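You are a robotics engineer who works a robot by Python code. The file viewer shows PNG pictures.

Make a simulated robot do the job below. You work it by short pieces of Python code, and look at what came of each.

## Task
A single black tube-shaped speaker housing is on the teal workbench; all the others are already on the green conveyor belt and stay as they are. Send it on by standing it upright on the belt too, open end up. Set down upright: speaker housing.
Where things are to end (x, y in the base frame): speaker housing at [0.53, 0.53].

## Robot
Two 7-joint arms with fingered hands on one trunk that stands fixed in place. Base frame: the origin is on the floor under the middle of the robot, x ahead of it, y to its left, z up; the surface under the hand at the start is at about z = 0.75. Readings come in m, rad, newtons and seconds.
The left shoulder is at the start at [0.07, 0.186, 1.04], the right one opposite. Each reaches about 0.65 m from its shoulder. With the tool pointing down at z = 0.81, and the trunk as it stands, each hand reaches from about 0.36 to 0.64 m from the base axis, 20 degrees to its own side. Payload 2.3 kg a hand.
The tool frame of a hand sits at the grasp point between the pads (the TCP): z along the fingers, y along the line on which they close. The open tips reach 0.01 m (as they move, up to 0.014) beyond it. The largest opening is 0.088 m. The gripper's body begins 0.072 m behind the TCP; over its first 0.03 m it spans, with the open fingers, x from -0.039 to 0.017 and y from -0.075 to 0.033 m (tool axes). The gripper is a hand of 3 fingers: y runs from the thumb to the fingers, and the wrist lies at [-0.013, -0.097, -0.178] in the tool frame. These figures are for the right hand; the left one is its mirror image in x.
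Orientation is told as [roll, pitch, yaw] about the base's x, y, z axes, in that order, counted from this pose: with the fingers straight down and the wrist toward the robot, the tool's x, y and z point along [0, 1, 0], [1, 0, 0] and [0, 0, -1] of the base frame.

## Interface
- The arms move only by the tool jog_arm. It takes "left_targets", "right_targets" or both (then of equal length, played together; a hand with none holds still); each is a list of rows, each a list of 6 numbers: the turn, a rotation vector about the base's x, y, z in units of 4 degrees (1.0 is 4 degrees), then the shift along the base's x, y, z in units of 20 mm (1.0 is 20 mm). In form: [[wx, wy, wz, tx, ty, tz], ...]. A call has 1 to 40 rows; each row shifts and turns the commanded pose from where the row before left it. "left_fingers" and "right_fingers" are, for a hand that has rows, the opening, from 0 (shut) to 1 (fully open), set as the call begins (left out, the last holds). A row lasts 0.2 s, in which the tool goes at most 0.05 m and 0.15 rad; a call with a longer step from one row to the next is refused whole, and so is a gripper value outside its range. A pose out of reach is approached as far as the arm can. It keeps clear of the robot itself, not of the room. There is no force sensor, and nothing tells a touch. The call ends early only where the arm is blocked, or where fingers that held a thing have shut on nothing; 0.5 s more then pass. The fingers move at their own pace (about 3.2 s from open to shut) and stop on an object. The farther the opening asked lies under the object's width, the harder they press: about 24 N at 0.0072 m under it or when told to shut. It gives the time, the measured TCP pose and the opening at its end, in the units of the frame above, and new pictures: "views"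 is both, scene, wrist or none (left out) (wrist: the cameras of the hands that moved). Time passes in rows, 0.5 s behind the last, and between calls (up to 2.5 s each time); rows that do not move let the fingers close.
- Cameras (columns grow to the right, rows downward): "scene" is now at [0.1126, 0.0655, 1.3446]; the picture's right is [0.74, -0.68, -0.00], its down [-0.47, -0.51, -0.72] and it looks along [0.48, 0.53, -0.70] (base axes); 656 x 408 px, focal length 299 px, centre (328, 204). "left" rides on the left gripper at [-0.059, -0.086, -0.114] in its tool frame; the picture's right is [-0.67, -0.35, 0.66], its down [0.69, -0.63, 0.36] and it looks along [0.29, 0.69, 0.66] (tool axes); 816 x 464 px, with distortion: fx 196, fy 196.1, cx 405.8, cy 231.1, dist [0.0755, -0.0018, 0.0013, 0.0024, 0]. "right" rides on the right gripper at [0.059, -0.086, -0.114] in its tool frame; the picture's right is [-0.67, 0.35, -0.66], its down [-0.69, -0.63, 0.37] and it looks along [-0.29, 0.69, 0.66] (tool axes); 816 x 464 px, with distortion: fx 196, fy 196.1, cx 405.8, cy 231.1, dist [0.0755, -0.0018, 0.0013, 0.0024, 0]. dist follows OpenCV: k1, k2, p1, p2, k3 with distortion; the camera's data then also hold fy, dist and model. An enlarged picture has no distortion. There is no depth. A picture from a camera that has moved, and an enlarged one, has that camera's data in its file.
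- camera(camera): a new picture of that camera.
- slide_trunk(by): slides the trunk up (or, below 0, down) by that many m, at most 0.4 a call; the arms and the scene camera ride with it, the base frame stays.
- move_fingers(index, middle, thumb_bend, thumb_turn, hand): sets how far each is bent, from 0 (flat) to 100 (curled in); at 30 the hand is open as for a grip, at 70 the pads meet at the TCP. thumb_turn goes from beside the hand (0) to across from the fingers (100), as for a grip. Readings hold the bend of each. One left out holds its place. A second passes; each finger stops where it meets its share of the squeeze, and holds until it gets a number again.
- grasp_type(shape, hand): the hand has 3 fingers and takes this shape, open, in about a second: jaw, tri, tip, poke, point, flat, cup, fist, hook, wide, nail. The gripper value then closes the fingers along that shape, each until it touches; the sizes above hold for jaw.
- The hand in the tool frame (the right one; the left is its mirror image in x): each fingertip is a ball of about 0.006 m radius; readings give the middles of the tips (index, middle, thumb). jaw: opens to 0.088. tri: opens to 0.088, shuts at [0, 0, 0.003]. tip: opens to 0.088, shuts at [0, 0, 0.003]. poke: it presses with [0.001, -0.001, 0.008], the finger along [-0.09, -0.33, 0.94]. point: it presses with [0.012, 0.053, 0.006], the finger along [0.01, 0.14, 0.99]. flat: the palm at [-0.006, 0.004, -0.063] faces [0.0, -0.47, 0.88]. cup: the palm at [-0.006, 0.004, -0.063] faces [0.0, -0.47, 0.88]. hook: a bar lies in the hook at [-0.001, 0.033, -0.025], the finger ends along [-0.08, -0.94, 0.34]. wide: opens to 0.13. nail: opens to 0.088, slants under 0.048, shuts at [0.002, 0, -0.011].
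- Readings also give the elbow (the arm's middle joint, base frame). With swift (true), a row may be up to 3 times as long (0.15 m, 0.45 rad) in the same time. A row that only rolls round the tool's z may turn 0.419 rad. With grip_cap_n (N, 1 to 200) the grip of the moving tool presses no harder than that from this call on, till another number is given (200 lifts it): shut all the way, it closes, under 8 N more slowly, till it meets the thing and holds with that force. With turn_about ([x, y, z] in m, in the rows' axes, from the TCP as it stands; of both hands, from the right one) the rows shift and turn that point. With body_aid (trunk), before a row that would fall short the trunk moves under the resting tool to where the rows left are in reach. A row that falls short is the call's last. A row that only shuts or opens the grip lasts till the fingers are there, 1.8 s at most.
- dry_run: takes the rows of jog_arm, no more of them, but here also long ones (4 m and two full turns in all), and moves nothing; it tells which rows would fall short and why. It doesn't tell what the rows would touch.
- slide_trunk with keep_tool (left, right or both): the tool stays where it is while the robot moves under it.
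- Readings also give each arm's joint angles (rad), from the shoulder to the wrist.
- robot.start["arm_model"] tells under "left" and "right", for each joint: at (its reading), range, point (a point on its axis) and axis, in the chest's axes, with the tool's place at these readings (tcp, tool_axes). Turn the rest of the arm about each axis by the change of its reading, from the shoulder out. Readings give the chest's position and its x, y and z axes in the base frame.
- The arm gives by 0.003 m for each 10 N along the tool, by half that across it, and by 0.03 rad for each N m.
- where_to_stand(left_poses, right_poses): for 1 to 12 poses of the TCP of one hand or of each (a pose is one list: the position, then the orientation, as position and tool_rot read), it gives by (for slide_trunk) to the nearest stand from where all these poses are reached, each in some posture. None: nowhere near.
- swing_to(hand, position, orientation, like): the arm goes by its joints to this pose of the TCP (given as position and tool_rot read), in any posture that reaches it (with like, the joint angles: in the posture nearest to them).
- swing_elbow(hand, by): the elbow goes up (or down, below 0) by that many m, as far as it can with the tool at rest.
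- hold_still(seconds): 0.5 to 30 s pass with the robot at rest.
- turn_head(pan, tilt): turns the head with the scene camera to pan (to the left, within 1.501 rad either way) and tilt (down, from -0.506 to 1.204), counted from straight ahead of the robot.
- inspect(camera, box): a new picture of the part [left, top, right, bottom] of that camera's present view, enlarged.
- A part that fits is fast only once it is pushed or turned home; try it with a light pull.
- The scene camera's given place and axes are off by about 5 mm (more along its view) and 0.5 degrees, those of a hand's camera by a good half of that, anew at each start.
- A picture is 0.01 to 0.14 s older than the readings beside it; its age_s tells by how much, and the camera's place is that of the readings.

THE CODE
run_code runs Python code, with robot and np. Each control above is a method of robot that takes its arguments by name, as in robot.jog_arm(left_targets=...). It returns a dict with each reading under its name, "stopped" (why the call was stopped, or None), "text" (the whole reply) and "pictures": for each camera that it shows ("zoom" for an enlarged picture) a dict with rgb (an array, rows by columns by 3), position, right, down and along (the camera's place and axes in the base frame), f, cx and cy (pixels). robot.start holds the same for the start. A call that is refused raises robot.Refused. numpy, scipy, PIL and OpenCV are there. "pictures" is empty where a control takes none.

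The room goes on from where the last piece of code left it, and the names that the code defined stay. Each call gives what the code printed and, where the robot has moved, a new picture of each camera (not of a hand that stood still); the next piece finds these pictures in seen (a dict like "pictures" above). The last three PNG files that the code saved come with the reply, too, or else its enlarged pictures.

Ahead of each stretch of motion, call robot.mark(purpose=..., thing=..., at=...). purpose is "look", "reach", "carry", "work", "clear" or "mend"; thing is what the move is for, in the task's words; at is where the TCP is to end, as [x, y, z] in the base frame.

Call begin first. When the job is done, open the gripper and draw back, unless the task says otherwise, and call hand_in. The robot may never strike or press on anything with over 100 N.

Request:
begin()

```text
The code runs in /workdir/runs/start0.
t: 0.0
left_position: [0.2659, 0.385, 1.0239]
left_tool_rot: [-0.001, 0.0, -0.001]
left_opening: 0.0876
left_shape: jaw
left_bend: [30.0, 30.0, 30.0, 97.0]
left_fingertips: [[-0.0054, 0.0491, 0.0018], [0.0088, 0.0501, 0.0034], [-0.0008, -0.0504, 0.0009]]
left_joint angles: [2.686, -0.093, -1.513, 1.972, -1.998, 1.384, 1.316]
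left_elbow: [0.1732, 0.1869, 1.2442]
right_position: [0.4595, 0.0433, 1.0435]
right_tool_rot: [0.0, 0.002, 0.001]
right_opening: 0.088
right_shape: jaw
right_bend: [30.0, 30.0, 30.0, 97.0]
right_fingertips: [[0.0046, 0.0492, 0.0015], [-0.009, 0.0501, 0.0024], [-0.0002, -0.0505, 0.0014]]
right_joint angles: [2.354, -0.091, 1.183, 1.065, 1.894, 1.293, -2.058]
right_elbow: [0.2364, -0.1433, 1.1923]
trunk travel left (down, up): [-0.598, 0.242]
chest position: [0.0044, 0.0025, 1.0398]
chest axes: [[1.0, 0.0004, -0.004], [-0.0004, 1.0, -0.0023], [0.004, 0.0023, 1.0]]
head pan, tilt: [0.827, 0.77]
at 0 s; pictures: scene, right, left
```

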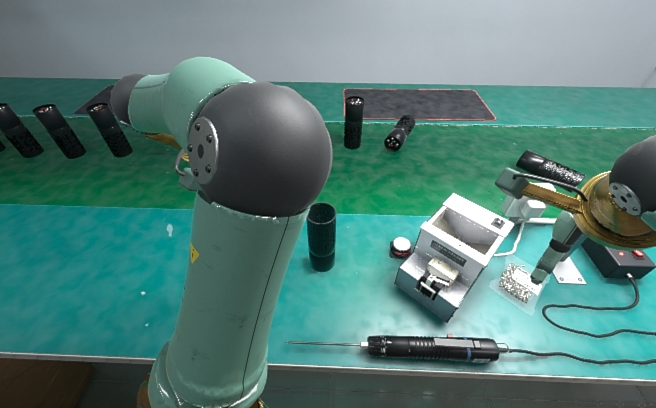

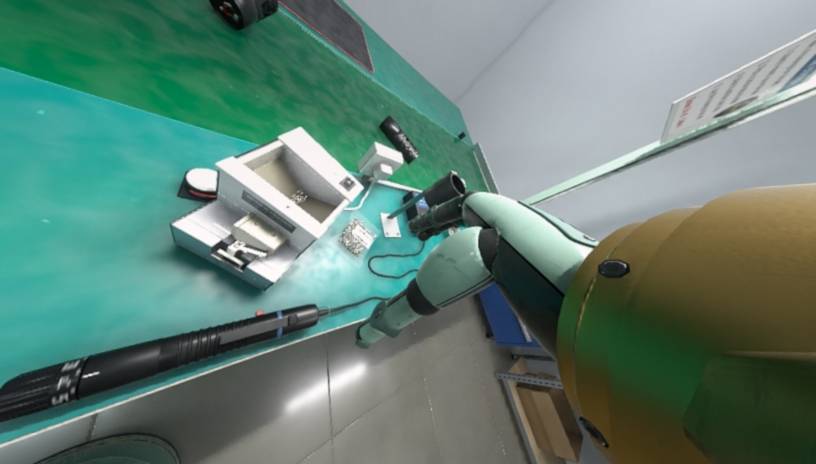

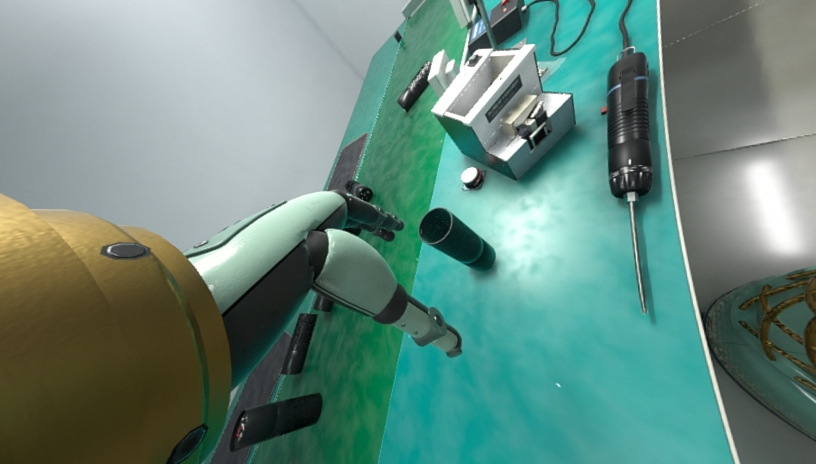

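```python
from PIL import Image
import cv2
S=robot.start
print(S.keys())
for k,p in S['pictures'].items():
    print(k,{a:(b if a!='rgb' else b.shape) for a,b in p.items()})
print(S['arm_model'])
z1=robot.inspect(camera='scene',box=[272,190,372,285])
z2=robot.inspect(camera='left',box=[400,190,520,290])
z3=robot.inspect(camera='scene',box=[310,80,450,230])
for z in (z1,z2,z3):
    p=z['pictures']['zoom'];print({a:(b if a!='rgb' else b.shape) for a,b in p.items()})
```

```text
dict_keys(['stopped', 'text', 't', 'left_position', 'left_tool_rot', 'left_opening', 'left_shape', 'left_bend', 'left_fingertips', 'left_joint angles', 'left_elbow', 'right_position', 'right_tool_rot', 'right_opening', 'right_shape', 'right_bend', 'right_fingertips', 'right_joint angles', 'right_elbow', 'trunk travel left (down, up)', 'chest position', 'chest axes', 'head pan, tilt', 'pictures', 'arm_model'])
scene {'position': array([0.1126, 0.0655, 1.3446]), 'right': array([ 0.7364, -0.6765, -0.0014]), 'down': array([-0.4732, -0.5137, -0.7157]), 'along': array([ 0.4834,  0.5277, -0.6984]), 'f': 298.8, 'cx': 328.0, 'cy': 204.0, 'age_s': 0.082, 'rgb': (408, 656, 3)}
right {'position': array([0.374 , 0.1016, 1.1576]), 'right': array([ 0.3503, -0.6698,  0.6547]), 'down': array([-0.6294, -0.686 , -0.3651]), 'along': array([ 0.6937, -0.2842, -0.6619]), 'f': 196.0, 'cx': 405.8, 'cy': 231.1, 'fy': 196.1, 'dist': array([ 0.0755, -0.0018,  0.0013,  0.0024,  0.    ]), 'model': 'radial', 'age_s': 0.094, 'rgb': (464, 816, 3)}
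left {'position': array([0.1811, 0.3262, 1.1383]), 'right': array([-0.3496, -0.6702, -0.6546]), 'down': array([-0.6296,  0.6855, -0.3656]), 'along': array([ 0.6938,  0.2843, -0.6617]), 'f': 196.0, 'cx': 405.8, 'cy': 231.1, 'fy': 196.1, 'dist': array([ 0.0755, -0.0018,  0.0013,  0.0024,  0.    ]), 'model': 'radial', 'age_s': 0.084, 'rgb': (464, 816, 3)}
{'left': {'at': [2.68589, -0.09285, -1.51285, 1.9717, -1.99858, 1.38457, 1.31615], 'range': [[-1.15192, 2.96706], [-0.40143, 2.56563], [-2.56563, 2.56563], [0.03491, 2.51327], [-2.86234, 2.86234], [-2.00713, 2.00713], [-3.00197, 3.00197]], 'point': [[0.0659, 0.1298, 0.0003], [0.0659, 0.1836, 0.0004], [0.0957, 0.1771, 0.0619], [0.1674, 0.1848, 0.2067], [0.1718, 0.256, 0.2064], [0.1596, 0.3928, 0.1642], [0.193, 0.3929, 0.1205]], 'axis': [[0.0, -1.0, -0.0023], [-0.8997, -0.001, 0.4365], [-0.4346, 0.0947, -0.8956], [-0.8959, 0.0566, 0.4407], [0.0845, -0.9521, 0.294], [-0.7686, -0.25, -0.5889], [-0.6075, -0.0031, 0.7943]], 'slides': [False, False, False, False, False, False, False], 'tcp': [0.2578, 0.3808, -0.013], 'tool_axes': [[-0.0004, 1.0, 0.0036], [1.0, 0.0003, 0.0072], [0.0072, 0.0036, -1.0]]}, 'right': {'at': [2.35497, -0.09128, 1.18316, 1.06517, 1.89403, 1.29242, -2.05687], 'range': [[-1.15192, 2.96706], [-0.40143, 2.56563], [-2.56563, 2.56563], [0.03491, 2.51327], [-2.86234, 2.86234], [-2.00713, 2.00713], [-3.00197, 3.00197]], 'point': [[0.0659, -0.1346, -0.0003], [0.0659, -0.1883, -0.0004], [0.1141, -0.1822, 0.048], [0.2313, -0.1466, 0.1537], [0.2785, -0.0976, 0.1755], [0.3535, 0.0245, 0.1839], [0.387, 0.0248, 0.1402]], 'axis': [[0.0, -1.0, -0.0023], [0.709, 0.0016, -0.7052], [0.7023, 0.0895, 0.7063], [-0.6807, 0.375, 0.6293], [0.5227, 0.8505, 0.0584], [-0.703, 0.4687, -0.5349], [0.6074, 0.0044, -0.7944]], 'slides': [False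, False, False, False, False, False, False], 'tcp': [0.4517, 0.0382, 0.0068], 'tool_axes': [[-0.0013, 1.0, 0.0046], [1.0, 0.0013, 0.007], [0.007, 0.0046, -1.0]]}}
{'position': array([0.1126, 0.0655, 1.3446]), 'right': array([ 0.7364, -0.6765, -0.0014]), 'down': array([-0.4732, -0.5137, -0.7157]), 'along': array([ 0.4834,  0.5277, -0.6984]), 'f': 1283.3, 'cx': 353.8, 'cy': 60.1, 'age_s': 0.082, 'rgb': (408, 656, 3)}
{'position': array([0.1811, 0.3262, 1.1383]), 'right': array([-0.3496, -0.6702, -0.6546]), 'down': array([-0.6296,  0.6855, -0.3656]), 'along': array([ 0.6938,  0.2843, -0.6617]), 'f': 904.6, 'cx': 165.0, 'cy': 189.2, 'age_s': 0.084, 'rgb': (459, 816, 3)}
{'position': array([0.1126, 0.0655, 1.3446]), 'right': array([ 0.7364, -0.6765, -0.0014]), 'down': array([-0.4732, -0.5137, -0.7157]), 'along': array([ 0.4834,  0.5277, -0.6984]), 'f': 812.8, 'cx': 186.6, 'cy': 337.3, 'age_s': 0.082, 'rgb': (408, 656, 3)}
at 0 s; pictures: 002_zoom.png, 003_zoom.png, 004_zoom.png
```

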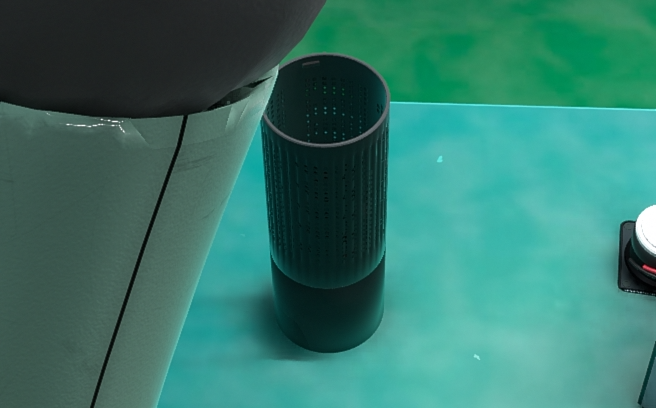

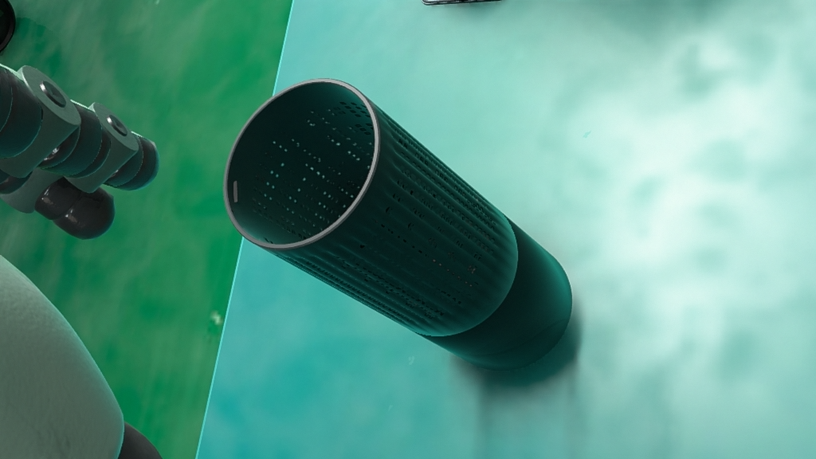

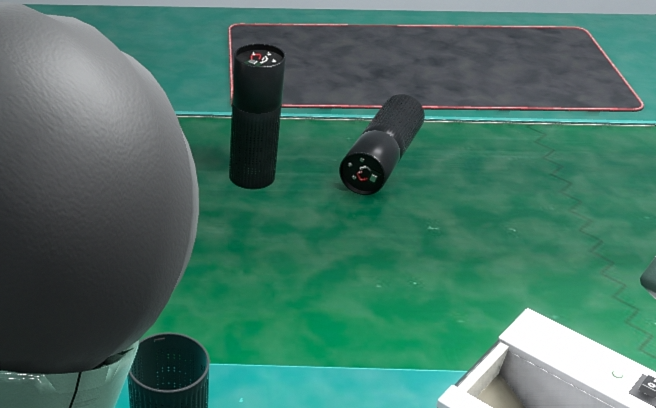

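```python
from scipy.optimize import least_squares
def ray(p,u,v):
    if 'dist' in p and p.get('dist') is not None:
        K=np.array([[p['f'],0,p['cx']],[0,p['fy'],p['cy']],[0,0,1]])
        x,y=cv2.undistortPoints(np.array([[[u,v]]],float),K,np.array(p['dist'],float)).ravel()
    else:
        x=(u-p['cx'])/p['f'];y=(v-p['cy'])/p['f']
    d=p['along']+x*p['right']+y*p['down']
    return np.array(p['position']),d/np.linalg.norm(d)
def proj(p,X):
    X=np.atleast_2d(X)-p['position']
    c=np.c_[X@p['right'],X@p['down'],X@p['along']]
    if 'dist' in p and p.get('dist') is not None:
        K=np.array([[p['f'],0,p['cx']],[0,p['fy'],p['cy']],[0,0,1]])
        return cv2.projectPoints(c,np.zeros(3),np.zeros(3),K,np.array(p['dist'],float))[0].reshape(-1,2)
    return np.c_[p['cx']+p['f']*c[:,0]/c[:,2],p['cy']+p['f']*c[:,1]/c[:,2]]
def onz(p,u,v,z):
    o,d=ray(p,u,v);return o+d*(z-o[2])/d[2]
def tri(*obs):
    A=np.zeros((3,3));b=np.zeros(3);rs=[]
    for p,u,v in obs:
        o,d=ray(p,u,v);M=np.eye(3)-np.outer(d,d);A+=M;b+=M@o;rs.append((o,M))
    X=np.linalg.solve(A,b);return X,[np.linalg.norm(M@(X-o)) for o,M in rs]
P1=z1['pictures']['zoom'];P2=z2['pictures']['zoom'];P3=z3['pictures']['zoom']
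rim1=[(326,54),(389,101),(326,146),(375,128),(280,134),(370,68),(290,63),(264,116)]
rim2=[(325,80),(378,135),(226,185),(280,247),(343,216),(260,111),(363,97),(243,231),(370,178)]
for z in (0.86,0.88,0.89,0.9,0.91,0.92):
    out=[]
    for p,r in ((P1,rim1),(P2,rim2)):
        pts=np.array([onz(p,u,v,z)[:2] for u,v in r])
        f=least_squares(lambda a:np.linalg.norm(pts-a[:2],axis=1)-a[2],[*pts.mean(0),.03])
        out.append((f.x.round(4),np.abs(f.fun).max().round(4)))
    print(z,out)
ft1=[(329,352),(383,312),(277,320),(300,345),(360,344),(376,330)]
ft2=[(571,300),(560,336),(535,359),(500,369),(470,364)]
for z in (0.74,0.75,0.76):
    out=[]
    for p,r in ((P1,ft1),(P2,ft2)):
        pts=np.array([onz(p,u,v,z)[:2] for u,v in r])
        f=least_squares(lambda a:np.linalg.norm(pts-a[:2],axis=1)-a[2],[*(pts.mean(0)+.01),.03])
        out.append((f.x.round(4),np.abs(f.fun).max().round(4)))
    print(z,out)
SP=S['pictures']
for k in SP: print(k,proj(SP[k],[[.53,.53,.75],[.53,.53,.9]]))
z4=robot.inspect(camera='left',box=[330,130,490,290])
z5=robot.inspect(camera='scene',box=[0,60,220,260])
z6=robot.inspect(camera='right',box=[0,0,320,200])
```

```text
0.86 [(array([0.4172, 0.4205, 0.0334]), np.float64(0.0004)), (array([0.428 , 0.3877, 0.0369]), np.float64(0.0006))]
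0.88 [(array([0.4046, 0.4059, 0.032 ]), np.float64(0.0004)), (array([0.4102, 0.3833, 0.0342]), np.float64(0.0005))]
0.89 [(array([0.3983, 0.3986, 0.0314]), np.float64(0.0004)), (array([0.4014, 0.3811, 0.0329]), np.float64(0.0005))]
0.9 [(array([0.392 , 0.3912, 0.0307]), np.float64(0.0004)), (array([0.3925, 0.3789, 0.0316]), np.float64(0.0005))]
0.91 [(array([0.3857, 0.3839, 0.03  ]), np.float64(0.0004)), (array([0.3836, 0.3767, 0.0303]), np.float64(0.0005))]
0.92 [(array([0.3794, 0.3766, 0.0293]), np.float64(0.0004)), (array([0.3748, 0.3745, 0.0289]), np.float64(0.0004))]
0.74 [(array([0.387 , 0.3858, 0.0307]), np.float64(0.0002)), (array([0.3857, 0.377 , 0.0323]), np.float64(0.0002))]
0.75 [(array([0.3824, 0.3805, 0.0302]), np.float64(0.0002)), (array([0.3806, 0.3757, 0.0315]), np.float64(0.0002))]
0.76 [(array([0.3779, 0.3752, 0.0296]), np.float64(0.0002)), (array([0.3755, 0.3745, 0.0307]), np.float64(0.0002))]
scene [[325.91070303 200.33599393]
 [325.53887299 157.47664956]]
right [[ -89.44805899  -10.2549608 ]
 [-371.85903129 -348.18166537]]
left [[404.26225405 252.95932103]
 [361.77731045 234.18908266]]
at 0 s; pictures: 005_zoom.png, 006_zoom.png, 007_zoom.png
```

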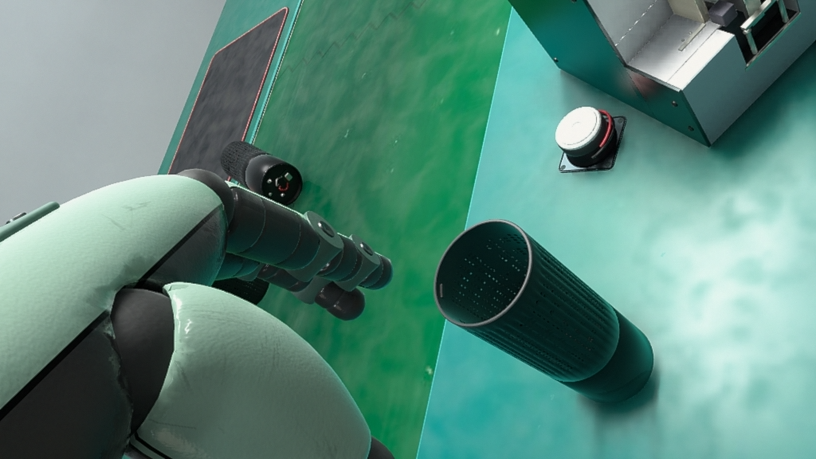

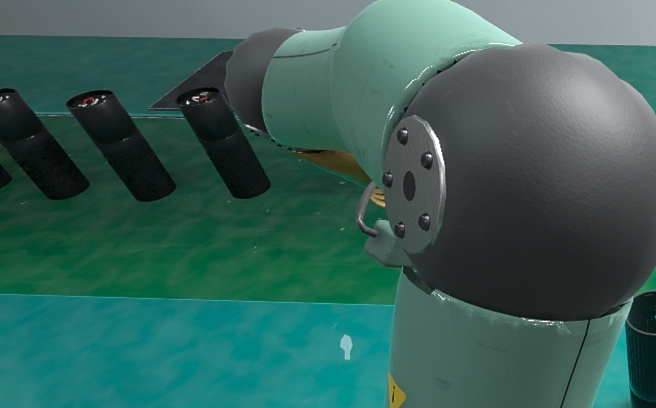

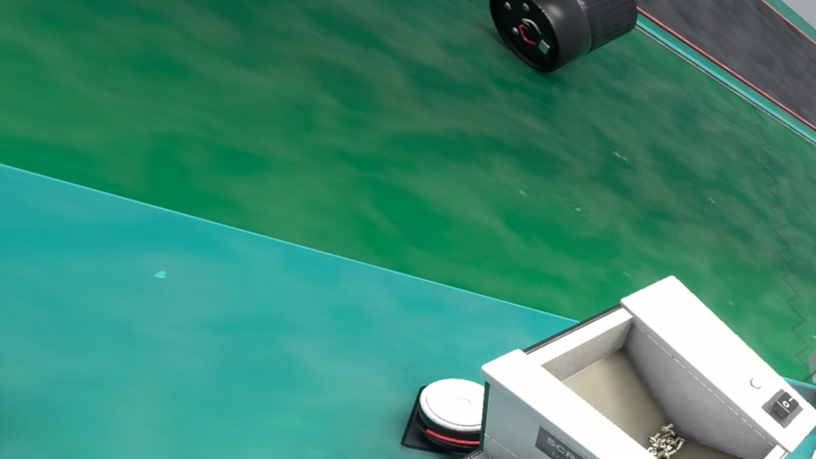

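```python
P4=z4['pictures']['zoom'];P5=z5['pictures']['zoom'];P6=z6['pictures']['zoom']
print('belt')
for a,b,c in (((433,228),(620,156),(346,133)),((513,230),(711,200),(375,70)),((380,283),(522,192),(421,125)),((415,283),(578,209),(420,95))):
    print(tri((P3,*a),(P6,*b)), tri((P3,*a),(P6,*b),(P4,*c)))
print('bench',tri((P1,440,159),(P6,160,273)),tri((P1,477,356),(P2,587,134)))
print('edge',[onz(P1,400,102,.75),onz(P1,650,108,.75),onz(P6,0,165,.75),onz(P6,578,322,.75),onz(P4,510,10,.75),onz(P4,417,455,.75)])
print('other',onz(P3,253,180,.75),onz(P3,365,185,.75))
a=robot.inspect(camera='scene',box=[340,140,450,240])
b=robot.inspect(camera='left',box=[385,130,470,230])
c=robot.inspect(camera='right',box=[180,30,330,130])
```

```text
belt
(array([0.90617418, 0.46911613, 0.7178753 ]), [np.float64(0.004833587775119881), np.float64(0.00483358777511974)]) (array([0.86839779, 0.44627744, 0.74990097]), [np.float64(0.004909004527574921), np.float64(0.006593429313144142), np.float64(0.002317480378923828)])
(array([0.99550414, 0.40551849, 0.70508936]), [np.float64(0.00440068403289903), np.float64(0.004400684032898929)]) (array([0.9078997 , 0.36589053, 0.76504533]), [np.float64(0.009614333741287022), np.float64(0.0028243464815460822), np.float64(0.007347656269226078)])
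(array([0.74109867, 0.42908971, 0.74459154]), [np.float64(0.006319412495975205), np.float64(0.00631941249597528)]) (array([0.65777533, 0.3665014 , 0.82488163]), [np.float64(0.016524130473674868), np.float64(0.009217190590326794), np.float64(0.011817706016246494)])
(array([0.78264985, 0.4095565 , 0.7349941 ]), [np.float64(0.004660659041408799), np.float64(0.004660659041408829)]) (array([0.68381585, 0.34554488, 0.82730128]), [np.float64(0.013918219713917499), np.float64(0.008753914674012528), np.float64(0.007960623840135477)])
bench (array([0.5030678 , 0.41231705, 0.74798499]), [np.float64(0.003364496824406757), np.float64(0.003364496824406758)]) (array([0.4120697 , 0.29826853, 0.75891085]), [np.float64(0.0021028517434446424), np.float64(0.0021028517434446437)])
edge [array([0.51991384, 0.46631603, 0.75      ]), array([0.63365317, 0.35432775, 0.75      ]), array([0.49639456, 0.47460521, 0.75      ]), array([0.66807275, 0.30213186, 0.75      ]), array([0.77184478, 0.20970971, 0.75      ]), array([0.42562173, 0.55194637, 0.75      ])]
other [0.78697151 0.67267604 0.75      ] [0.88528072 0.56623456 0.75      ]
at 0 s; pictures: 008_zoom.png, 009_zoom.png, 010_zoom.png
```

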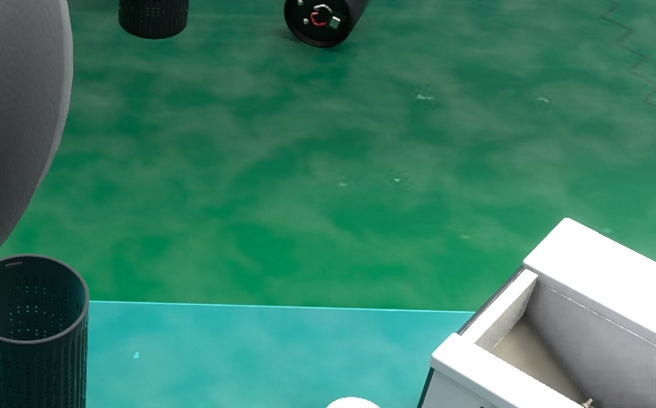

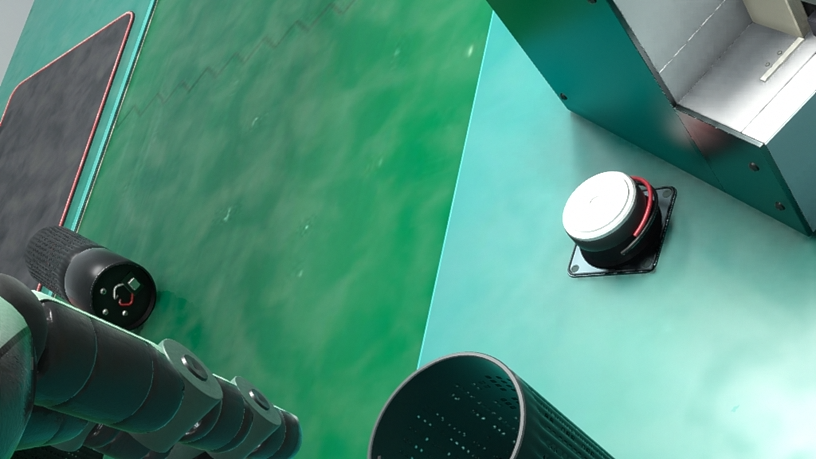

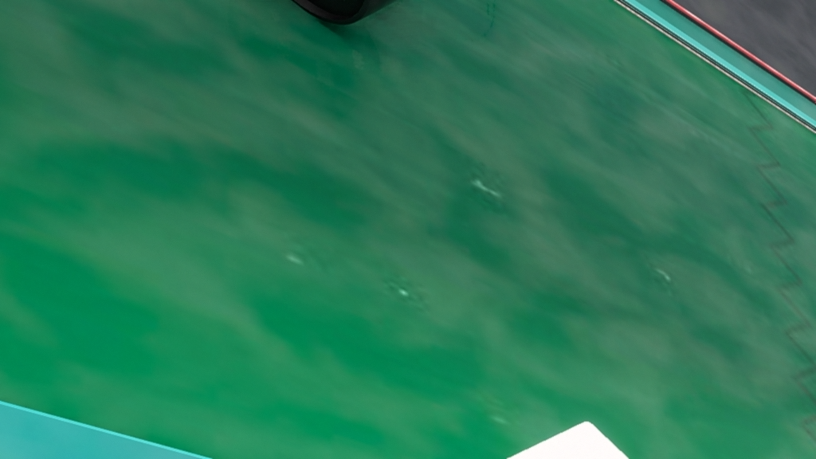

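```python
from scipy.spatial.transform import Rotation as Rot
PA,PB,PC=[x['pictures']['zoom'] for x in (a,b,c)]
M=[[(PA,424,97,0),(PB,227,214,1),(PC,485,189,2)],
[(PA,544,100,0),(PB,255,121,1),(PC,663,275,2)],
[(PA,343,184,0),(PB,301,273,1),(PC,294,259,2)],
[(PA,397,180,0),(PB,306,227,1),(PC,403,292,2)],
[(PA,465,236,0),(PB,380,162,1),(PC,498,419,2)]]
for m in M: print(tri(*[x[:3] for x in m]),tri(*[x[:3] for x in m[1:]]))
d=robot.inspect(camera='scene',box=[380,185,530,330])
e=robot.inspect(camera='left',box=[420,30,590,200])
f=robot.inspect(camera='right',box=[160,115,380,300])
PD,PE,PF=[x['pictures']['zoom'] for x in (d,e,f)]
```

```text
(array([0.86869541, 0.44648214, 0.74927035]), [np.float64(0.005299760007937731), np.float64(0.0021129136934500315), np.float64(0.006765059631352148)]) (array([0.86920485, 0.44475487, 0.7470375 ]), [np.float64(0.004243252254209624), np.float64(0.004243252254209732)])
(array([0.93489404, 0.37892966, 0.74994147]), [np.float64(0.005006523258228145), np.float64(0.0016553203001731785), np.float64(0.0062916447872840685)]) (array([0.93547859, 0.37739778, 0.7476095 ]), [np.float64(0.00384937900942759), np.float64(0.0038493790094274527)])
(array([0.73489598, 0.42463756, 0.74905744]), [np.float64(0.004894021136013318), np.float64(0.0007840479668709358), np.float64(0.005150005392209838)]) (array([0.7353902 , 0.42323699, 0.74665059]), [np.float64(0.0027289987581983303), np.float64(0.0027289987581984795)])
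(array([0.76850082, 0.40054286, 0.74926448]), [np.float64(0.0044330392901546275), np.float64(0.0012439842958848948), np.float64(0.005320807017886055)]) (array([0.76924406, 0.39927166, 0.74695429]), [np.float64(0.0031415124079589053), np.float64(0.003141512407958947)])
(array([0.75006386, 0.32983178, 0.75190774]), [np.float64(0.004671977541781681), np.float64(0.0004454413491092196), np.float64(0.005027013711600568)]) (array([0.7512436 , 0.32859183, 0.7488825 ]), [np.float64(0.0026363117619366784), np.float64(0.00263631176193691)])
at 0 s; pictures: 011_zoom.png, 012_zoom.png, 013_zoom.png
```

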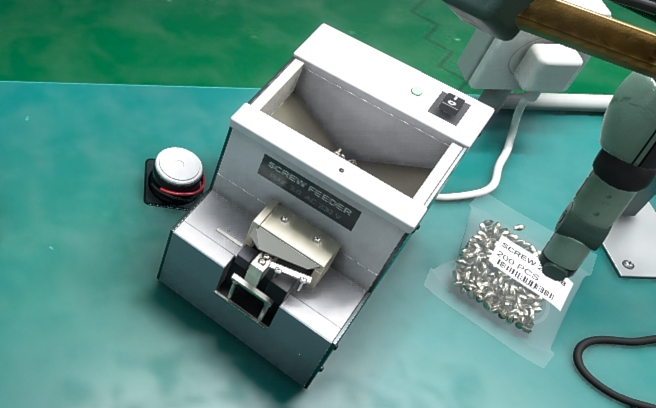

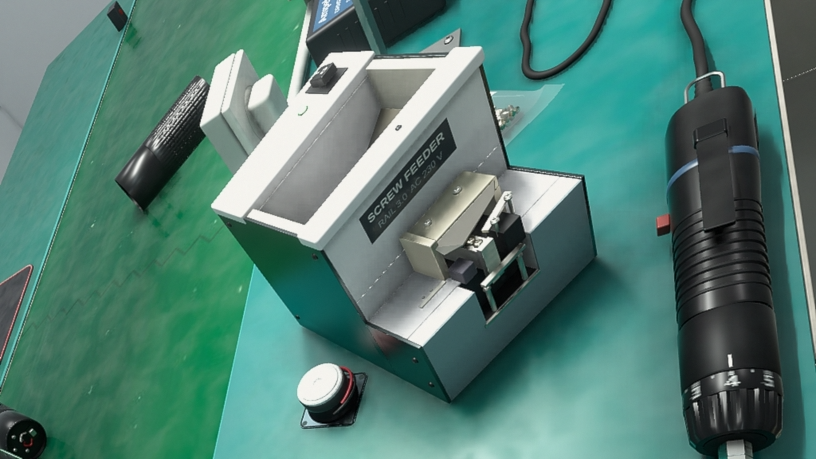

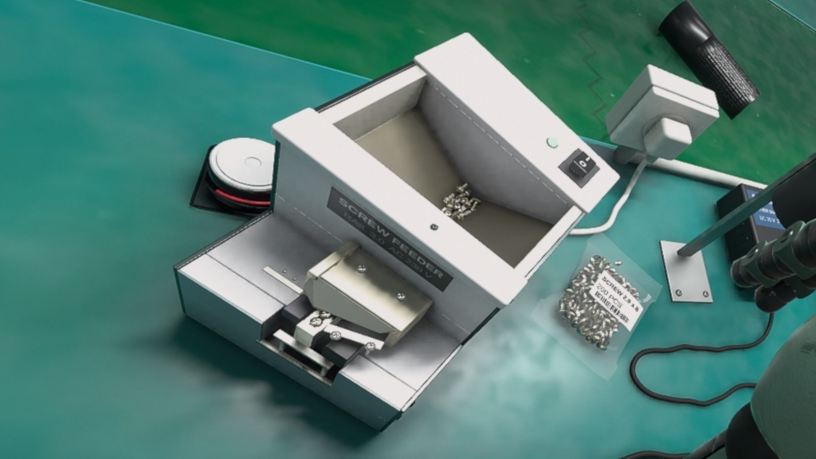

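```python
G=[[(PD,341.5,170,0),(PE,398.5,127.5,1),(PF,434.5,227,2)],
[(PD,416,90.5,0),(PE,302,110,1),(PF,551.5,142.5,2)],
[(PD,285,218,0),(PE,427,220,1),(PF,361.5,268,2)],
[(PD,316,239,0),(PE,457,189,1),(PF,401,296,2)],
[(PD,265,154,0),(PE,358.5,220,1),(PF,331,187,2)],
[(PD,361,212,0),(PE,446,117.5,1),(PF,453,277,2)],
[(PD,628,264,0),(PE,448,39,1),(PF,678,293,2)]][:6]
Bn=[[(P1,440,159,0),(P6,160,273,2)],[(P1,477,356,0),(P2,587,134,1)]]
def adj(p,x):
    q=dict(p);R=Rot.from_rotvec(x[:3]).as_matrix()
    for k in('right','down','along'):q[k]=R@p[k]
    q['position']=p['position']+x[3:6];return q
allp=M+G+Bn
X0=np.array([tri(*[o[:3] for o in m])[0] for m in allp])
def res(v):
    cam=v[:18].reshape(3,6);h=v[18:25];X=v[25:].reshape(-1,3);r=[]
    for i,s in enumerate((1,.6,.6)):
        r+=list(cam[i,:3]/(np.radians(.4)*s))+list(cam[i,3:]/(.004*s))
    for m,x in zip(allp,X):
        for p,u,w,ci in m: r+=list((proj(adj(p,cam[ci]),x)[0]-[u,w])/1.2)
    for x in X[:5]: r.append((x[2]-h[5])/.0005)
    for x in X[-2:]: r.append((x[2]-h[4])/.0005)
    for p,ci,pts,z,rad in((P1,0,rim1,h[3],h[2]),(P2,1,rim2,h[3],h[2]),(P1,0,ft1,h[4],h[6]),(P2,1,ft2,h[4],h[6])):
        for u,w in pts: r.append((np.linalg.norm(onz(adj(p,cam[ci]),u,w,z)[:2]-h[:2])-rad)/.0007)
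    return np.array(r)
fit=least_squares(res,np.r_[np.zeros(18),.38,.376,.03,.915,.75,.75,.03,X0.ravel()])
print(fit.x[:18].reshape(3,6).round(4),'\n x y r top bench belt rfoot',fit.x[18:25].round(4),fit.cost,np.abs(fit.fun).max())
print(np.sqrt(np.diag(np.linalg.inv(fit.jac.T@fit.jac)))[18:25].round(4))
CAM=fit.x[:18].reshape(3,6)
p0=np.array(S['left_position'])
def row(w,t): return list(np.degrees(w)/4)+list(np.array(t)/.02)
for yaw in (0,20,35,45):
    rows=[row([0,0,np.radians(yaw)],np.array([.38,.376,.96])-p0),row([0,0,0],[0,0,-.075]),row([0,0,0],[0,0,.03]),row([0,0,0],[.15,.154,0]),row([0,0,0],[0,0,-.033]),row([0,0,0],[0,0,.08])]
    print(yaw,robot.dry_run(left_targets=rows)['text'])
```

```text
[[-0.0044  0.0013 -0.0033 -0.002   0.0012 -0.0021]
 [-0.0016  0.0033 -0.0002  0.0024  0.0015 -0.002 ]
 [ 0.0033 -0.0034  0.0043 -0.0017 -0.0019  0.0028]] 
 x y r top bench belt rfoot [0.379  0.3763 0.0293 0.9144 0.7504 0.7471 0.0302] 8.840440204744409 1.1686106508041363
[0.0024 0.0025 0.0003 0.0033 0.0048 0.0056 0.0005]
0 left hand would fall short: row 4, 5, 6 (row 4: the arm is stretched; short by 0.069 m and 0.0 rad; no clear posture reaches the last pose from here; with body_aid the robot looks for a place from which the rows are in reach)
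left fingertips at the last pose, as now bent (base frame): [[0.578, 0.524, 0.96], [0.579, 0.538, 0.959], [0.479, 0.529, 0.961]]
20 left hand would fall short: row 4, 5, 6 (row 4: the arm is stretched; short by 0.047 m and 0.0 rad; no clear posture reaches the last pose from here; with body_aid the robot looks for a place from which the rows are in reach)
left fingertips at the last pose, as now bent (base frame): [[0.577, 0.541, 0.96], [0.573, 0.555, 0.959], [0.482, 0.512, 0.961]]
35 left hand would fall short: row 4, 5, 6 (row 4: the arm is stretched; short by 0.038 m and 0.0 rad; no clear posture reaches the last pose from here; it does with the tool turned by [0.297, -0.436, 0.0] rad about the base axes; with body_aid the robot looks for a place from which the rows are in reach)
left fingertips at the last pose, as now bent (base frame): [[0.572, 0.553, 0.96], [0.565, 0.565, 0.959], [0.488, 0.501, 0.961]]
45 left hand would fall short: row 4, 5, 6 (row 4: joint 7 at its end (1 is at the shoulder); short by 0.041 m and 0.0 rad; no clear posture reaches the last pose from here; it does with the tool turned by [0.367, -0.367, 0.0] rad about the base axes; with body_aid the robot looks for a place from which the rows are in reach)
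left fingertips at the last pose, as now bent (base frame): [[0.567, 0.56, 0.96], [0.558, 0.571, 0.959], [0.494, 0.494, 0.961]]
at 0 s; pictures: scene
```

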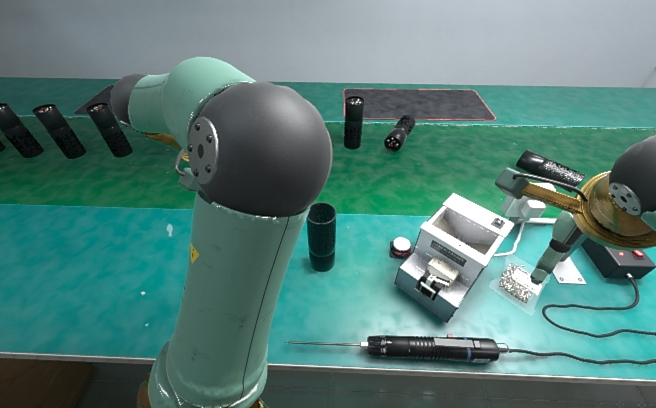

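```python
R0=np.array([[0,1,0],[1,0,0],[0,0,-1.]]).T
def Rof(rpy): return Rot.from_euler('xyz',rpy).as_matrix()@R0
def rpyof(R): return Rot.from_matrix(R@R0.T).as_euler('xyz')
def Rg(head,tilt):
    h,t=np.radians([head,tilt])
    z=np.array([np.cos(h)*np.sin(t),np.sin(h)*np.sin(t),-np.cos(t)]);y=np.array([-np.sin(h),np.cos(h),0])
    return np.c_[np.cross(y,z),y,z]
Rs=Rof(S['left_tool_rot'])
H=np.array([.379,.3763]);T=np.array([.53,.53])
for head in (-40,-25,-10,5,20):
  for tilt in (40,55,70):
    R=Rg(head,tilt);g=np.r_[H,.875];pre=g-.075*R[:,2]
    w=Rot.from_matrix(R@Rs.T).as_rotvec()
    rows=[row(w,pre-p0),row([0,0,0],g-pre),row([0,0,0],[0,0,.03]),row([0,0,0],np.r_[T-H,0]),row([0,0,0],[0,0,-.033]),row([0,0,0],-.08*R[:,2])]
    print(head,tilt,round(np.degrees(np.linalg.norm(w))),robot.dry_run(left_targets=rows)['text'].split('\n')[0])
print('front edge',onz(SP['scene'],100,357,.75),onz(SP['scene'],400,369,.75))
```

```text
-40 40 63 left hand would fall short: row 4, 5, 6 (row 4: joint 7 at its end (1 is at the shoulder); short by 0.02 m and 0.0 rad; no clear posture reaches the last pose from here; it does with the tool turned by [0.454, 0.105, 0.244] rad about the base axes; with body_aid the robot looks for a place from which the rows are in reach)
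-40 55 73 left hand would fall short: row 4, 5, 6 (row 4: the arm is stretched; short by 0.024 m and 0.0 rad; no clear posture reaches the last pose from here; it does with the tool turned by [0.401, 0.14, 0.297] rad about the base axes; with body_aid the robot looks for a place from which the rows are in reach)
-40 70 84 left hand would fall short: row 4, 5, 6 (row 4: the arm is stretched; short by 0.031 m and 0.0 rad; no clear posture reaches the last pose from here; it does with the tool turned by [0.332, 0.209, 0.349] rad about the base axes; with body_aid the robot looks for a place from which the rows are in reach)
-25 40 75 every row is in reach
-25 55 83 every row is in reach
-25 70 93 every row is in reach
-10 40 88 left hand would fall short: row 1 (row 1: joint 4 at its end (1 is at the shoulder); short by 0.01 m and 0.14 rad; another posture of the arm reaches the last pose; with body_aid the robot looks for a place from which the rows are in reach)
-10 55 94 left hand would fall short: row 1, 2 (row 1: joint 4 at its end (1 is at the shoulder); short by 0.031 m and 0.419 rad; another posture of the arm reaches the last pose; with body_aid the robot looks for a place from which the rows are in reach)
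-10 70 102 left hand would fall short: row 1 (row 1: joint 4 at its end (1 is at the shoulder); short by 0.025 m and 0.349 rad; another posture of the arm reaches the last pose; with body_aid the robot looks for a place from which the rows are in reach)
5 40 101 left hand would fall short: row 1, 2 (row 1: joint 4 at its end (1 is at the shoulder); short by 0.043 m and 0.681 rad; another posture of the arm reaches the last pose; with body_aid the robot looks for a place from which the rows are in reach)
5 55 106 left hand would fall short: row 1, 2, 3 (row 1: joint 4 at its end (1 is at the shoulder); short by 0.057 m and 0.89 rad; another posture of the arm reaches the last pose; with body_aid the robot looks for a place from which the rows are in reach)
5 70 113 left hand would fall short: row 1, 2, 3, 4 (row 1: joint 4 at its end (1 is at the shoulder); short by 0.066 m and 0.977 rad; another posture of the arm reaches the last pose; with body_aid the robot looks for a place from which the rows are in reach)
20 40 115 left hand would fall short: row 1, 2, 3, 4 (row 1: joint 4 at its end (1 is at the shoulder); short by 0.059 m and 0.995 rad; another posture of the arm reaches the last pose; with body_aid the robot looks for a place from which the rows are in reach)
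20 55 119 left hand would fall short: row 1, 2, 3, 4 (row 1: joint 4 at its end (1 is at the shoulder); short by 0.073 m and 1.239 rad; another posture of the arm reaches the last pose; with body_aid the robot looks for a place from which the rows are in reach)
20 70 124 left hand would fall short: row 1, 2, 3, 4 (row 1: joint 4 at its end (1 is at the shoulder); short by 0.085 m and 1.344 rad; another posture of the arm reaches the last pose; with body_aid the robot looks for a place from which the rows are in reach)
front edge [-0.06671424  0.50195489  0.75      ] [0.3297636  0.10953613 0.75      ]
at 0 s; pictures: scene
```

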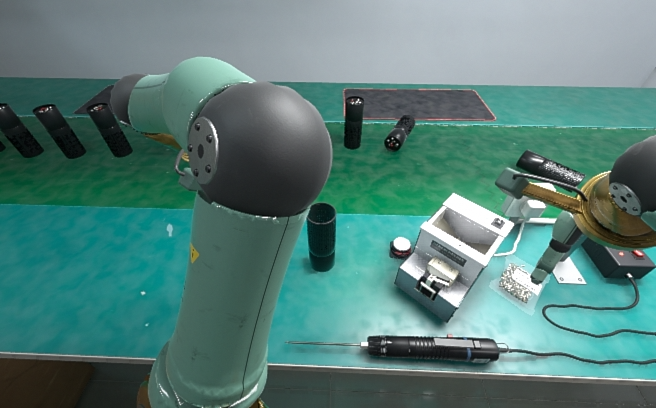

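```python
def ease(n):
    v=np.minimum(np.minimum(np.arange(n)+.6,n-np.arange(n)-.4),2.5);return np.cumsum(v)/v.sum()
def seg(pa,Ra,pb,Rb,n):
    w=Rot.from_matrix(Rb@Ra.T).as_rotvec();ds=np.diff(np.r_[0,ease(n)])
    return [row(w*d,(np.array(pb)-pa)*d) for d in ds]
RG=Rg(-30,55);RP=Rg(-12,55)
OFF=np.array([.001,0,.006])   # middle of the tips at the housing's width
g=np.r_[H,.878]-RG@OFF;pre=g-.07*RG[:,2]
pl=np.r_[T,.876]-RP@OFF
r1=seg(p0,Rs,pre,RG,13)
test=r1+[row([0,0,0],g-pre),row([0,0,0],[0,0,.03])]+seg(g+[0,0,.03],RG,pl+[0,0,.03],RP,6)+[row([0,0,0],[0,0,-.04]),row([0,0,0],-.1*RP[:,2]+[0,0,.03])]
t=robot.dry_run(left_targets=test)['text'];print(t,np.abs(np.array(r1)).max(0),pre,g)
if t.startswith('every row'):
    robot.mark(purpose='reach',thing='speaker housing',at=[float(x) for x in g])
    r=robot.jog_arm(left_targets=r1,left_fingers=1.0)
    print(r['text'])
```

```text
every row is in reach
left fingertips at the last pose, as now bent (base frame): [[0.458, 0.594, 0.961], [0.452, 0.597, 0.949], [0.434, 0.498, 0.957]] [1.15465414 0.66587033 1.28290817 0.27733197 0.10288564 0.47160334] [0.32558184 0.40714099 0.92241096] [0.37524029 0.37847067 0.88226061]
t: 3.8
left_position: [0.3237, 0.4071, 0.9232]
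left_tool_rot: [-0.963, 0.0, 1.048]
left_opening: 0.0876
left_shape: jaw
left_bend: [30.0, 30.0, 30.0, 97.0]
left_fingertips: [[-0.0054, 0.0491, 0.0018], [0.0088, 0.0501, 0.0034], [-0.0008, -0.0504, 0.0009]]
left_joint angles: [2.667, 0.473, -1.201, 2.3, -1.122, 1.234, 1.545]
left_elbow: [0.1685, 0.3071, 1.2088]
right_position: [0.4594, 0.0429, 1.0437]
right_tool_rot: [-0.002, 0.002, 0.001]
right_opening: 0.0877
right_shape: jaw
right_bend: [30.0, 30.0, 30.0, 97.0]
right_fingertips: [[0.0046, 0.0492, 0.0015], [-0.009, 0.0501, 0.0024], [-0.0002, -0.0505, 0.0014]]
right_joint angles: [2.354, -0.089, 1.183, 1.066, 1.895, 1.293, -2.059]
right_elbow: [0.2368, -0.1447, 1.1911]
left joints allow a turn about the tool's z of: [5.061, -0.873]
trunk travel left (down, up): [-0.598, 0.242]
chest position: [0.0034, 0.0037, 1.0398]
chest axes: [[1.0, 0.0, -0.0038], [0.0, 1.0, -0.003], [0.0038, 0.003, 1.0]]
head pan, tilt: [0.827, 0.77]
at 4 s; pictures: scene, left
```

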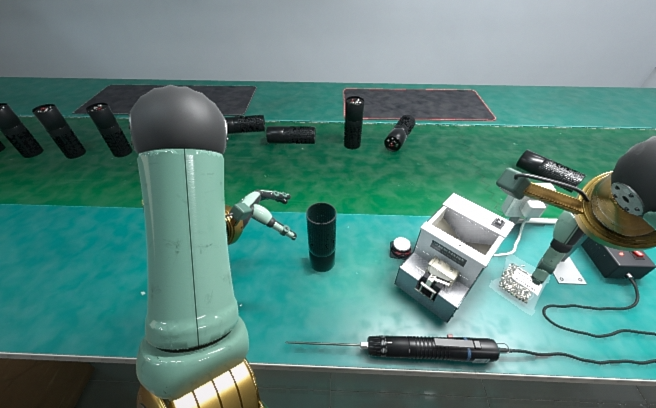

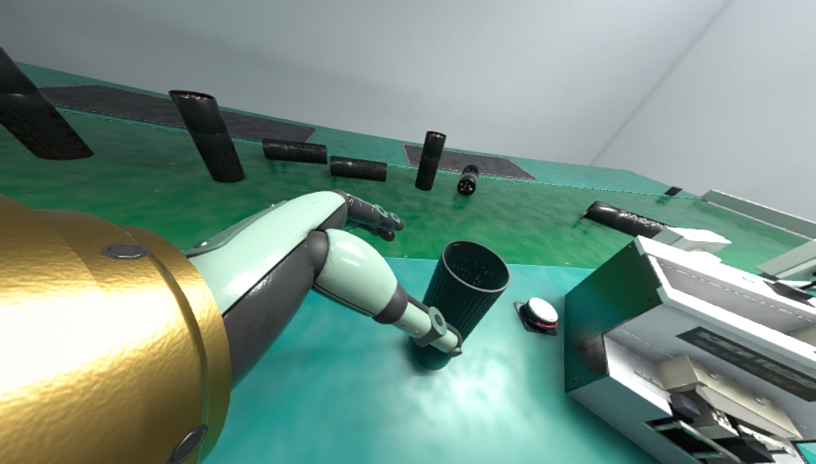

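```python
def circ(c,z,r=.0298): 
    a=np.linspace(0,2*np.pi,36,endpoint=False);return np.c_[c[0]+r*np.cos(a),c[1]+r*np.sin(a),np.full(36,z)]
def overlay(p,pts,name):
    im=np.ascontiguousarray(p['rgb']).copy()
    for u,v in proj(p,pts): cv2.circle(im,(int(round(u)),int(round(v))),1,(255,60,60),-1)
    Image.fromarray(im).save(name)
Q1=robot.inspect(camera='left',box=[390,225,550,385])['pictures']['zoom']
Q2=robot.inspect(camera='scene',box=[230,175,370,280])['pictures']['zoom']
Q3=robot.inspect(camera='left',box=[440,170,600,280])['pictures']['zoom']
Rn=Rof(r['left_tool_rot']);tips=np.array(r['left_position'])+np.array(r['left_fingertips'])@Rn.T
pts=np.r_[circ(H,.9144,.0293),circ(H,.7504),tips]
overlay(Q1,pts,'o1.png');overlay(adj(Q2,CAM[0]),pts,'o2.png');overlay(Q3,fit.x[25:].reshape(-1,3),'o3.png')
```

```text
at 4 s; pictures: o1.png, o2.png, o3.png
```

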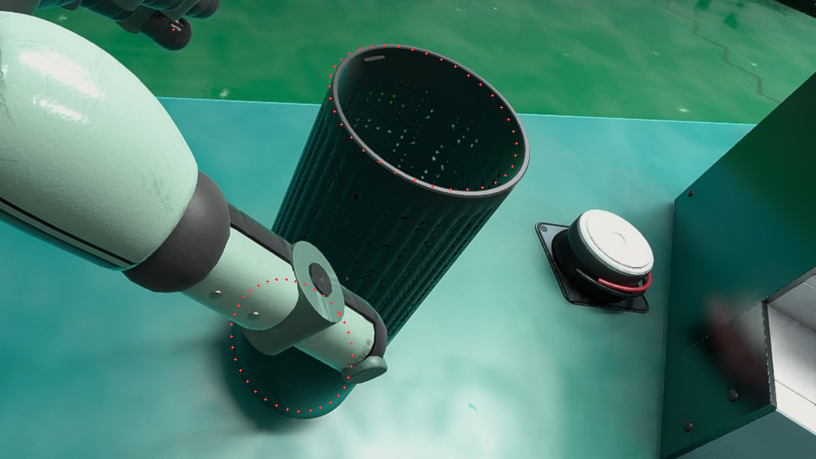

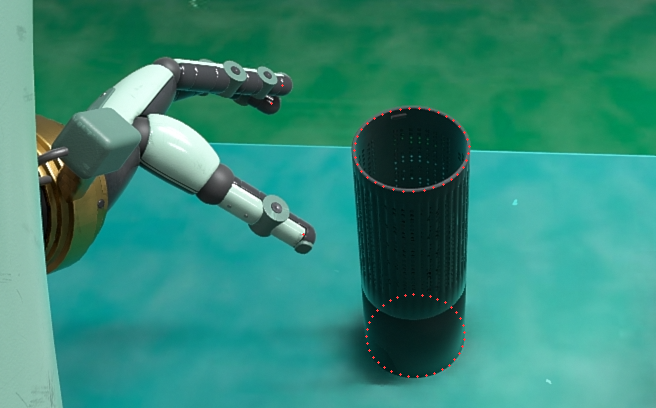

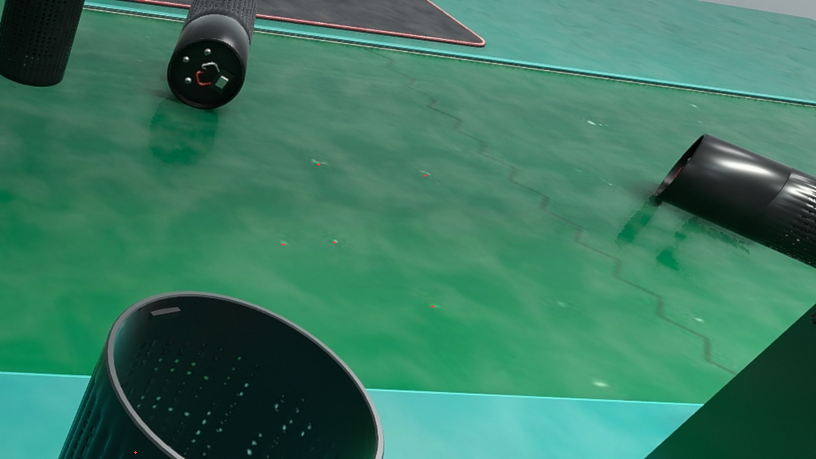

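```python
H=np.array([.380,.3752])
g=np.r_[H,.878]-RG@OFF+[.001,0,0]
r=robot.jog_arm(left_targets=seg(pre,RG,g,RG,6));print(r['left_position'],r['stopped'])
if not r['stopped']:
    r=robot.jog_arm(left_targets=[[0]*6],left_fingers=0.0,grip_cap_n=16)
print(r['text'])
Q1=robot.inspect(camera='left',box=[310,180,530,380])['pictures']['zoom']
Q2=robot.inspect(camera='scene',box=[240,175,380,280])['pictures']['zoom']
overlay(adj(Q2,CAM[0]),np.r_[circ([.379,.3763],.9144,.0293),circ([.379,.3763],.7504)],'o2.png');Image.fromarray(Q1['rgb']).save('o1.png')
```

```text
[0.3731, 0.379, 0.8817] None
t: 7.3
left_position: [0.3729, 0.3792, 0.8819]
left_tool_rot: [-0.963, 0.0, 1.048]
left_opening: 0.0527
left_shape: jaw
left_bend: [45.0, 45.0, 47.0, 100.0]
left_fingertips: [[-0.0048, 0.0322, 0.0028], [0.0092, 0.0346, 0.003], [-0.0002, -0.0322, 0.0032]]
left_joint angles: [2.494, 0.525, -0.833, 2.276, -0.794, 1.171, 1.367]
left_elbow: [0.1979, 0.3141, 1.1802]
right_position: [0.4596, 0.043, 1.0437]
right_tool_rot: [-0.002, 0.002, 0.001]
right_opening: 0.0877
right_shape: jaw
right_bend: [30.0, 30.0, 30.0, 97.0]
right_fingertips: [[0.0046, 0.0492, 0.0015], [-0.009, 0.0501, 0.0024], [-0.0002, -0.0505, 0.0014]]
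right_joint angles: [2.356, -0.089, 1.183, 1.068, 1.895, 1.293, -2.058]
right_elbow: [0.2368, -0.1447, 1.1911]
left joints allow a turn about the tool's z of: [5.236, -3.491]
trunk travel left (down, up): [-0.598, 0.242]
chest position: [0.0038, 0.0039, 1.04]
chest axes: [[1.0, 0.0, -0.0042], [0.0, 1.0, -0.003], [0.0042, 0.003, 1.0]]
head pan, tilt: [0.827, 0.77]
at 7 s; pictures: scene, left, o2.png, o1.png
```

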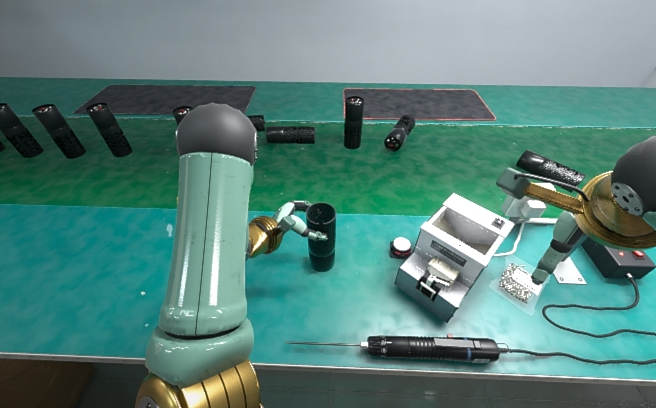

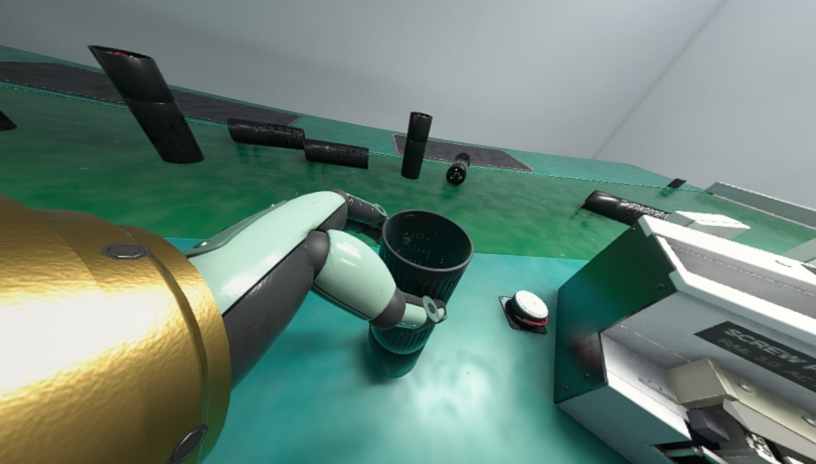

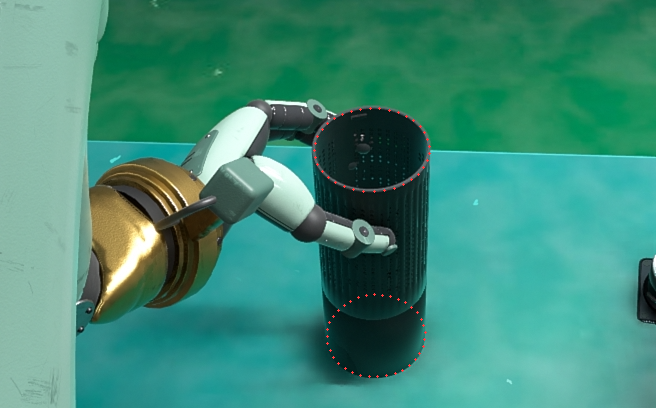

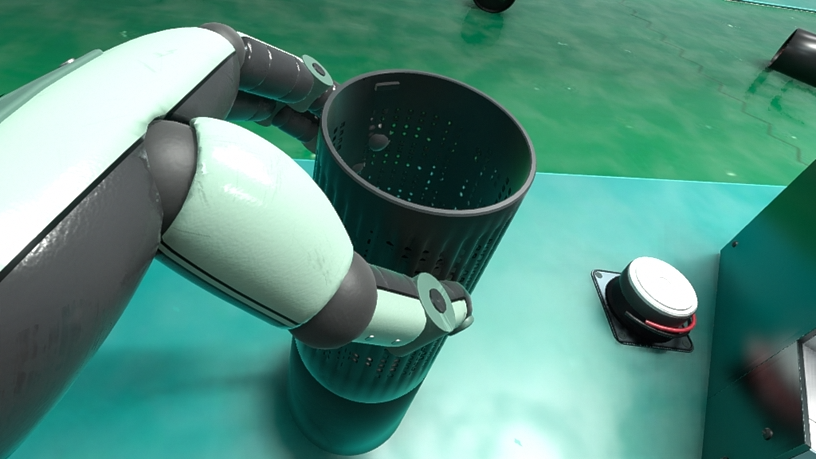

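```python
Qg=Q1
pg=np.array(r['left_position']);Rgm=Rof(r['left_tool_rot'])
Hg=np.array([.380,.3757])
dR=Rot.from_rotvec([0,0,np.radians(18)]).as_matrix()
pl=np.r_[T-(dR@np.r_[Hg-pg[:2],0])[:2],pg[2]]
zs=np.array([0,.004,.013,.024,.032,.036,.037,.037,.037,.036,.034,.030,.025,.019,.015,.013])
ss=np.r_[0,0,0,ease(12),1]
rows=[row([0,0,np.radians(18)*ds],np.r_[(pl-pg)[:2]*ds,dz]) for ds,dz in zip(np.diff(ss),np.diff(zs))]
t=robot.dry_run(left_targets=rows+[row([0,0,0],[0,0,-.02])])['text'];print(t,pl)
if t.startswith('every row'):
    robot.mark(purpose='carry',thing='speaker housing',at=[float(x) for x in pl])
    r=robot.jog_arm(left_targets=rows);print(r['text'])
    pn=np.array(r['left_position']);Rn=Rof(r['left_tool_rot'])
    body=(np.r_[circ(Hg,.9144,.0293),circ(Hg,.7504)]-pg)@Rgm
    Q1=robot.inspect(camera='left',box=[310,180,530,380])['pictures']['zoom']
    Q2=robot.inspect(camera='scene',box=[260,130,380,225])['pictures']['zoom']
    overlay(Qg,pg+body@Rgm.T,'o0.png');overlay(Q1,pn+body@Rn.T,'o1.png');overlay(adj(Q2,CAM[0]),pn+body@Rn.T,'o2.png')
```

```text
every row is in reach
left fingertips at the last pose, as now bent (base frame): [[0.537, 0.56, 0.878], [0.529, 0.563, 0.866], [0.521, 0.497, 0.874]] [0.52216594 0.53113468 0.8819    ]
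t: 11.4
left_position: [0.5248, 0.5293, 0.8937]
left_tool_rot: [-0.963, 0.001, 1.361]
left_opening: 0.0527
left_shape: jaw
left_bend: [45.0, 45.0, 47.0, 99.0]
left_fingertips: [[-0.0048, 0.0322, 0.0028], [0.0081, 0.0333, 0.003], [-0.0002, -0.0322, 0.0032]]
left_joint angles: [2.084, 0.642, -0.466, 1.127, -0.796, 0.374, 1.948]
left_elbow: [0.2357, 0.3322, 1.107]
right_position: [0.4598, 0.0431, 1.0438]
right_tool_rot: [-0.002, 0.002, 0.001]
right_opening: 0.0877
right_shape: jaw
right_bend: [30.0, 30.0, 30.0, 97.0]
right_fingertips: [[0.0046, 0.0492, 0.0015], [-0.009, 0.0501, 0.0024], [-0.0002, -0.0505, 0.0014]]
right_joint angles: [2.361, -0.082, 1.183, 1.08, 1.894, 1.292, -2.053]
right_elbow: [0.2329, -0.1446, 1.1966]
left joints allow a turn about the tool's z of: [0.873, -0.175]
trunk travel left (down, up): [-0.598, 0.242]
chest position: [0.0056, 0.0038, 1.0399]
chest axes: [[1.0, 0.0, -0.0055], [0.0, 1.0, -0.0038], [0.0055, 0.0038, 1.0]]
head pan, tilt: [0.827, 0.77]
at 11 s; pictures: scene, left, o0.png, o1.png, o2.png
```

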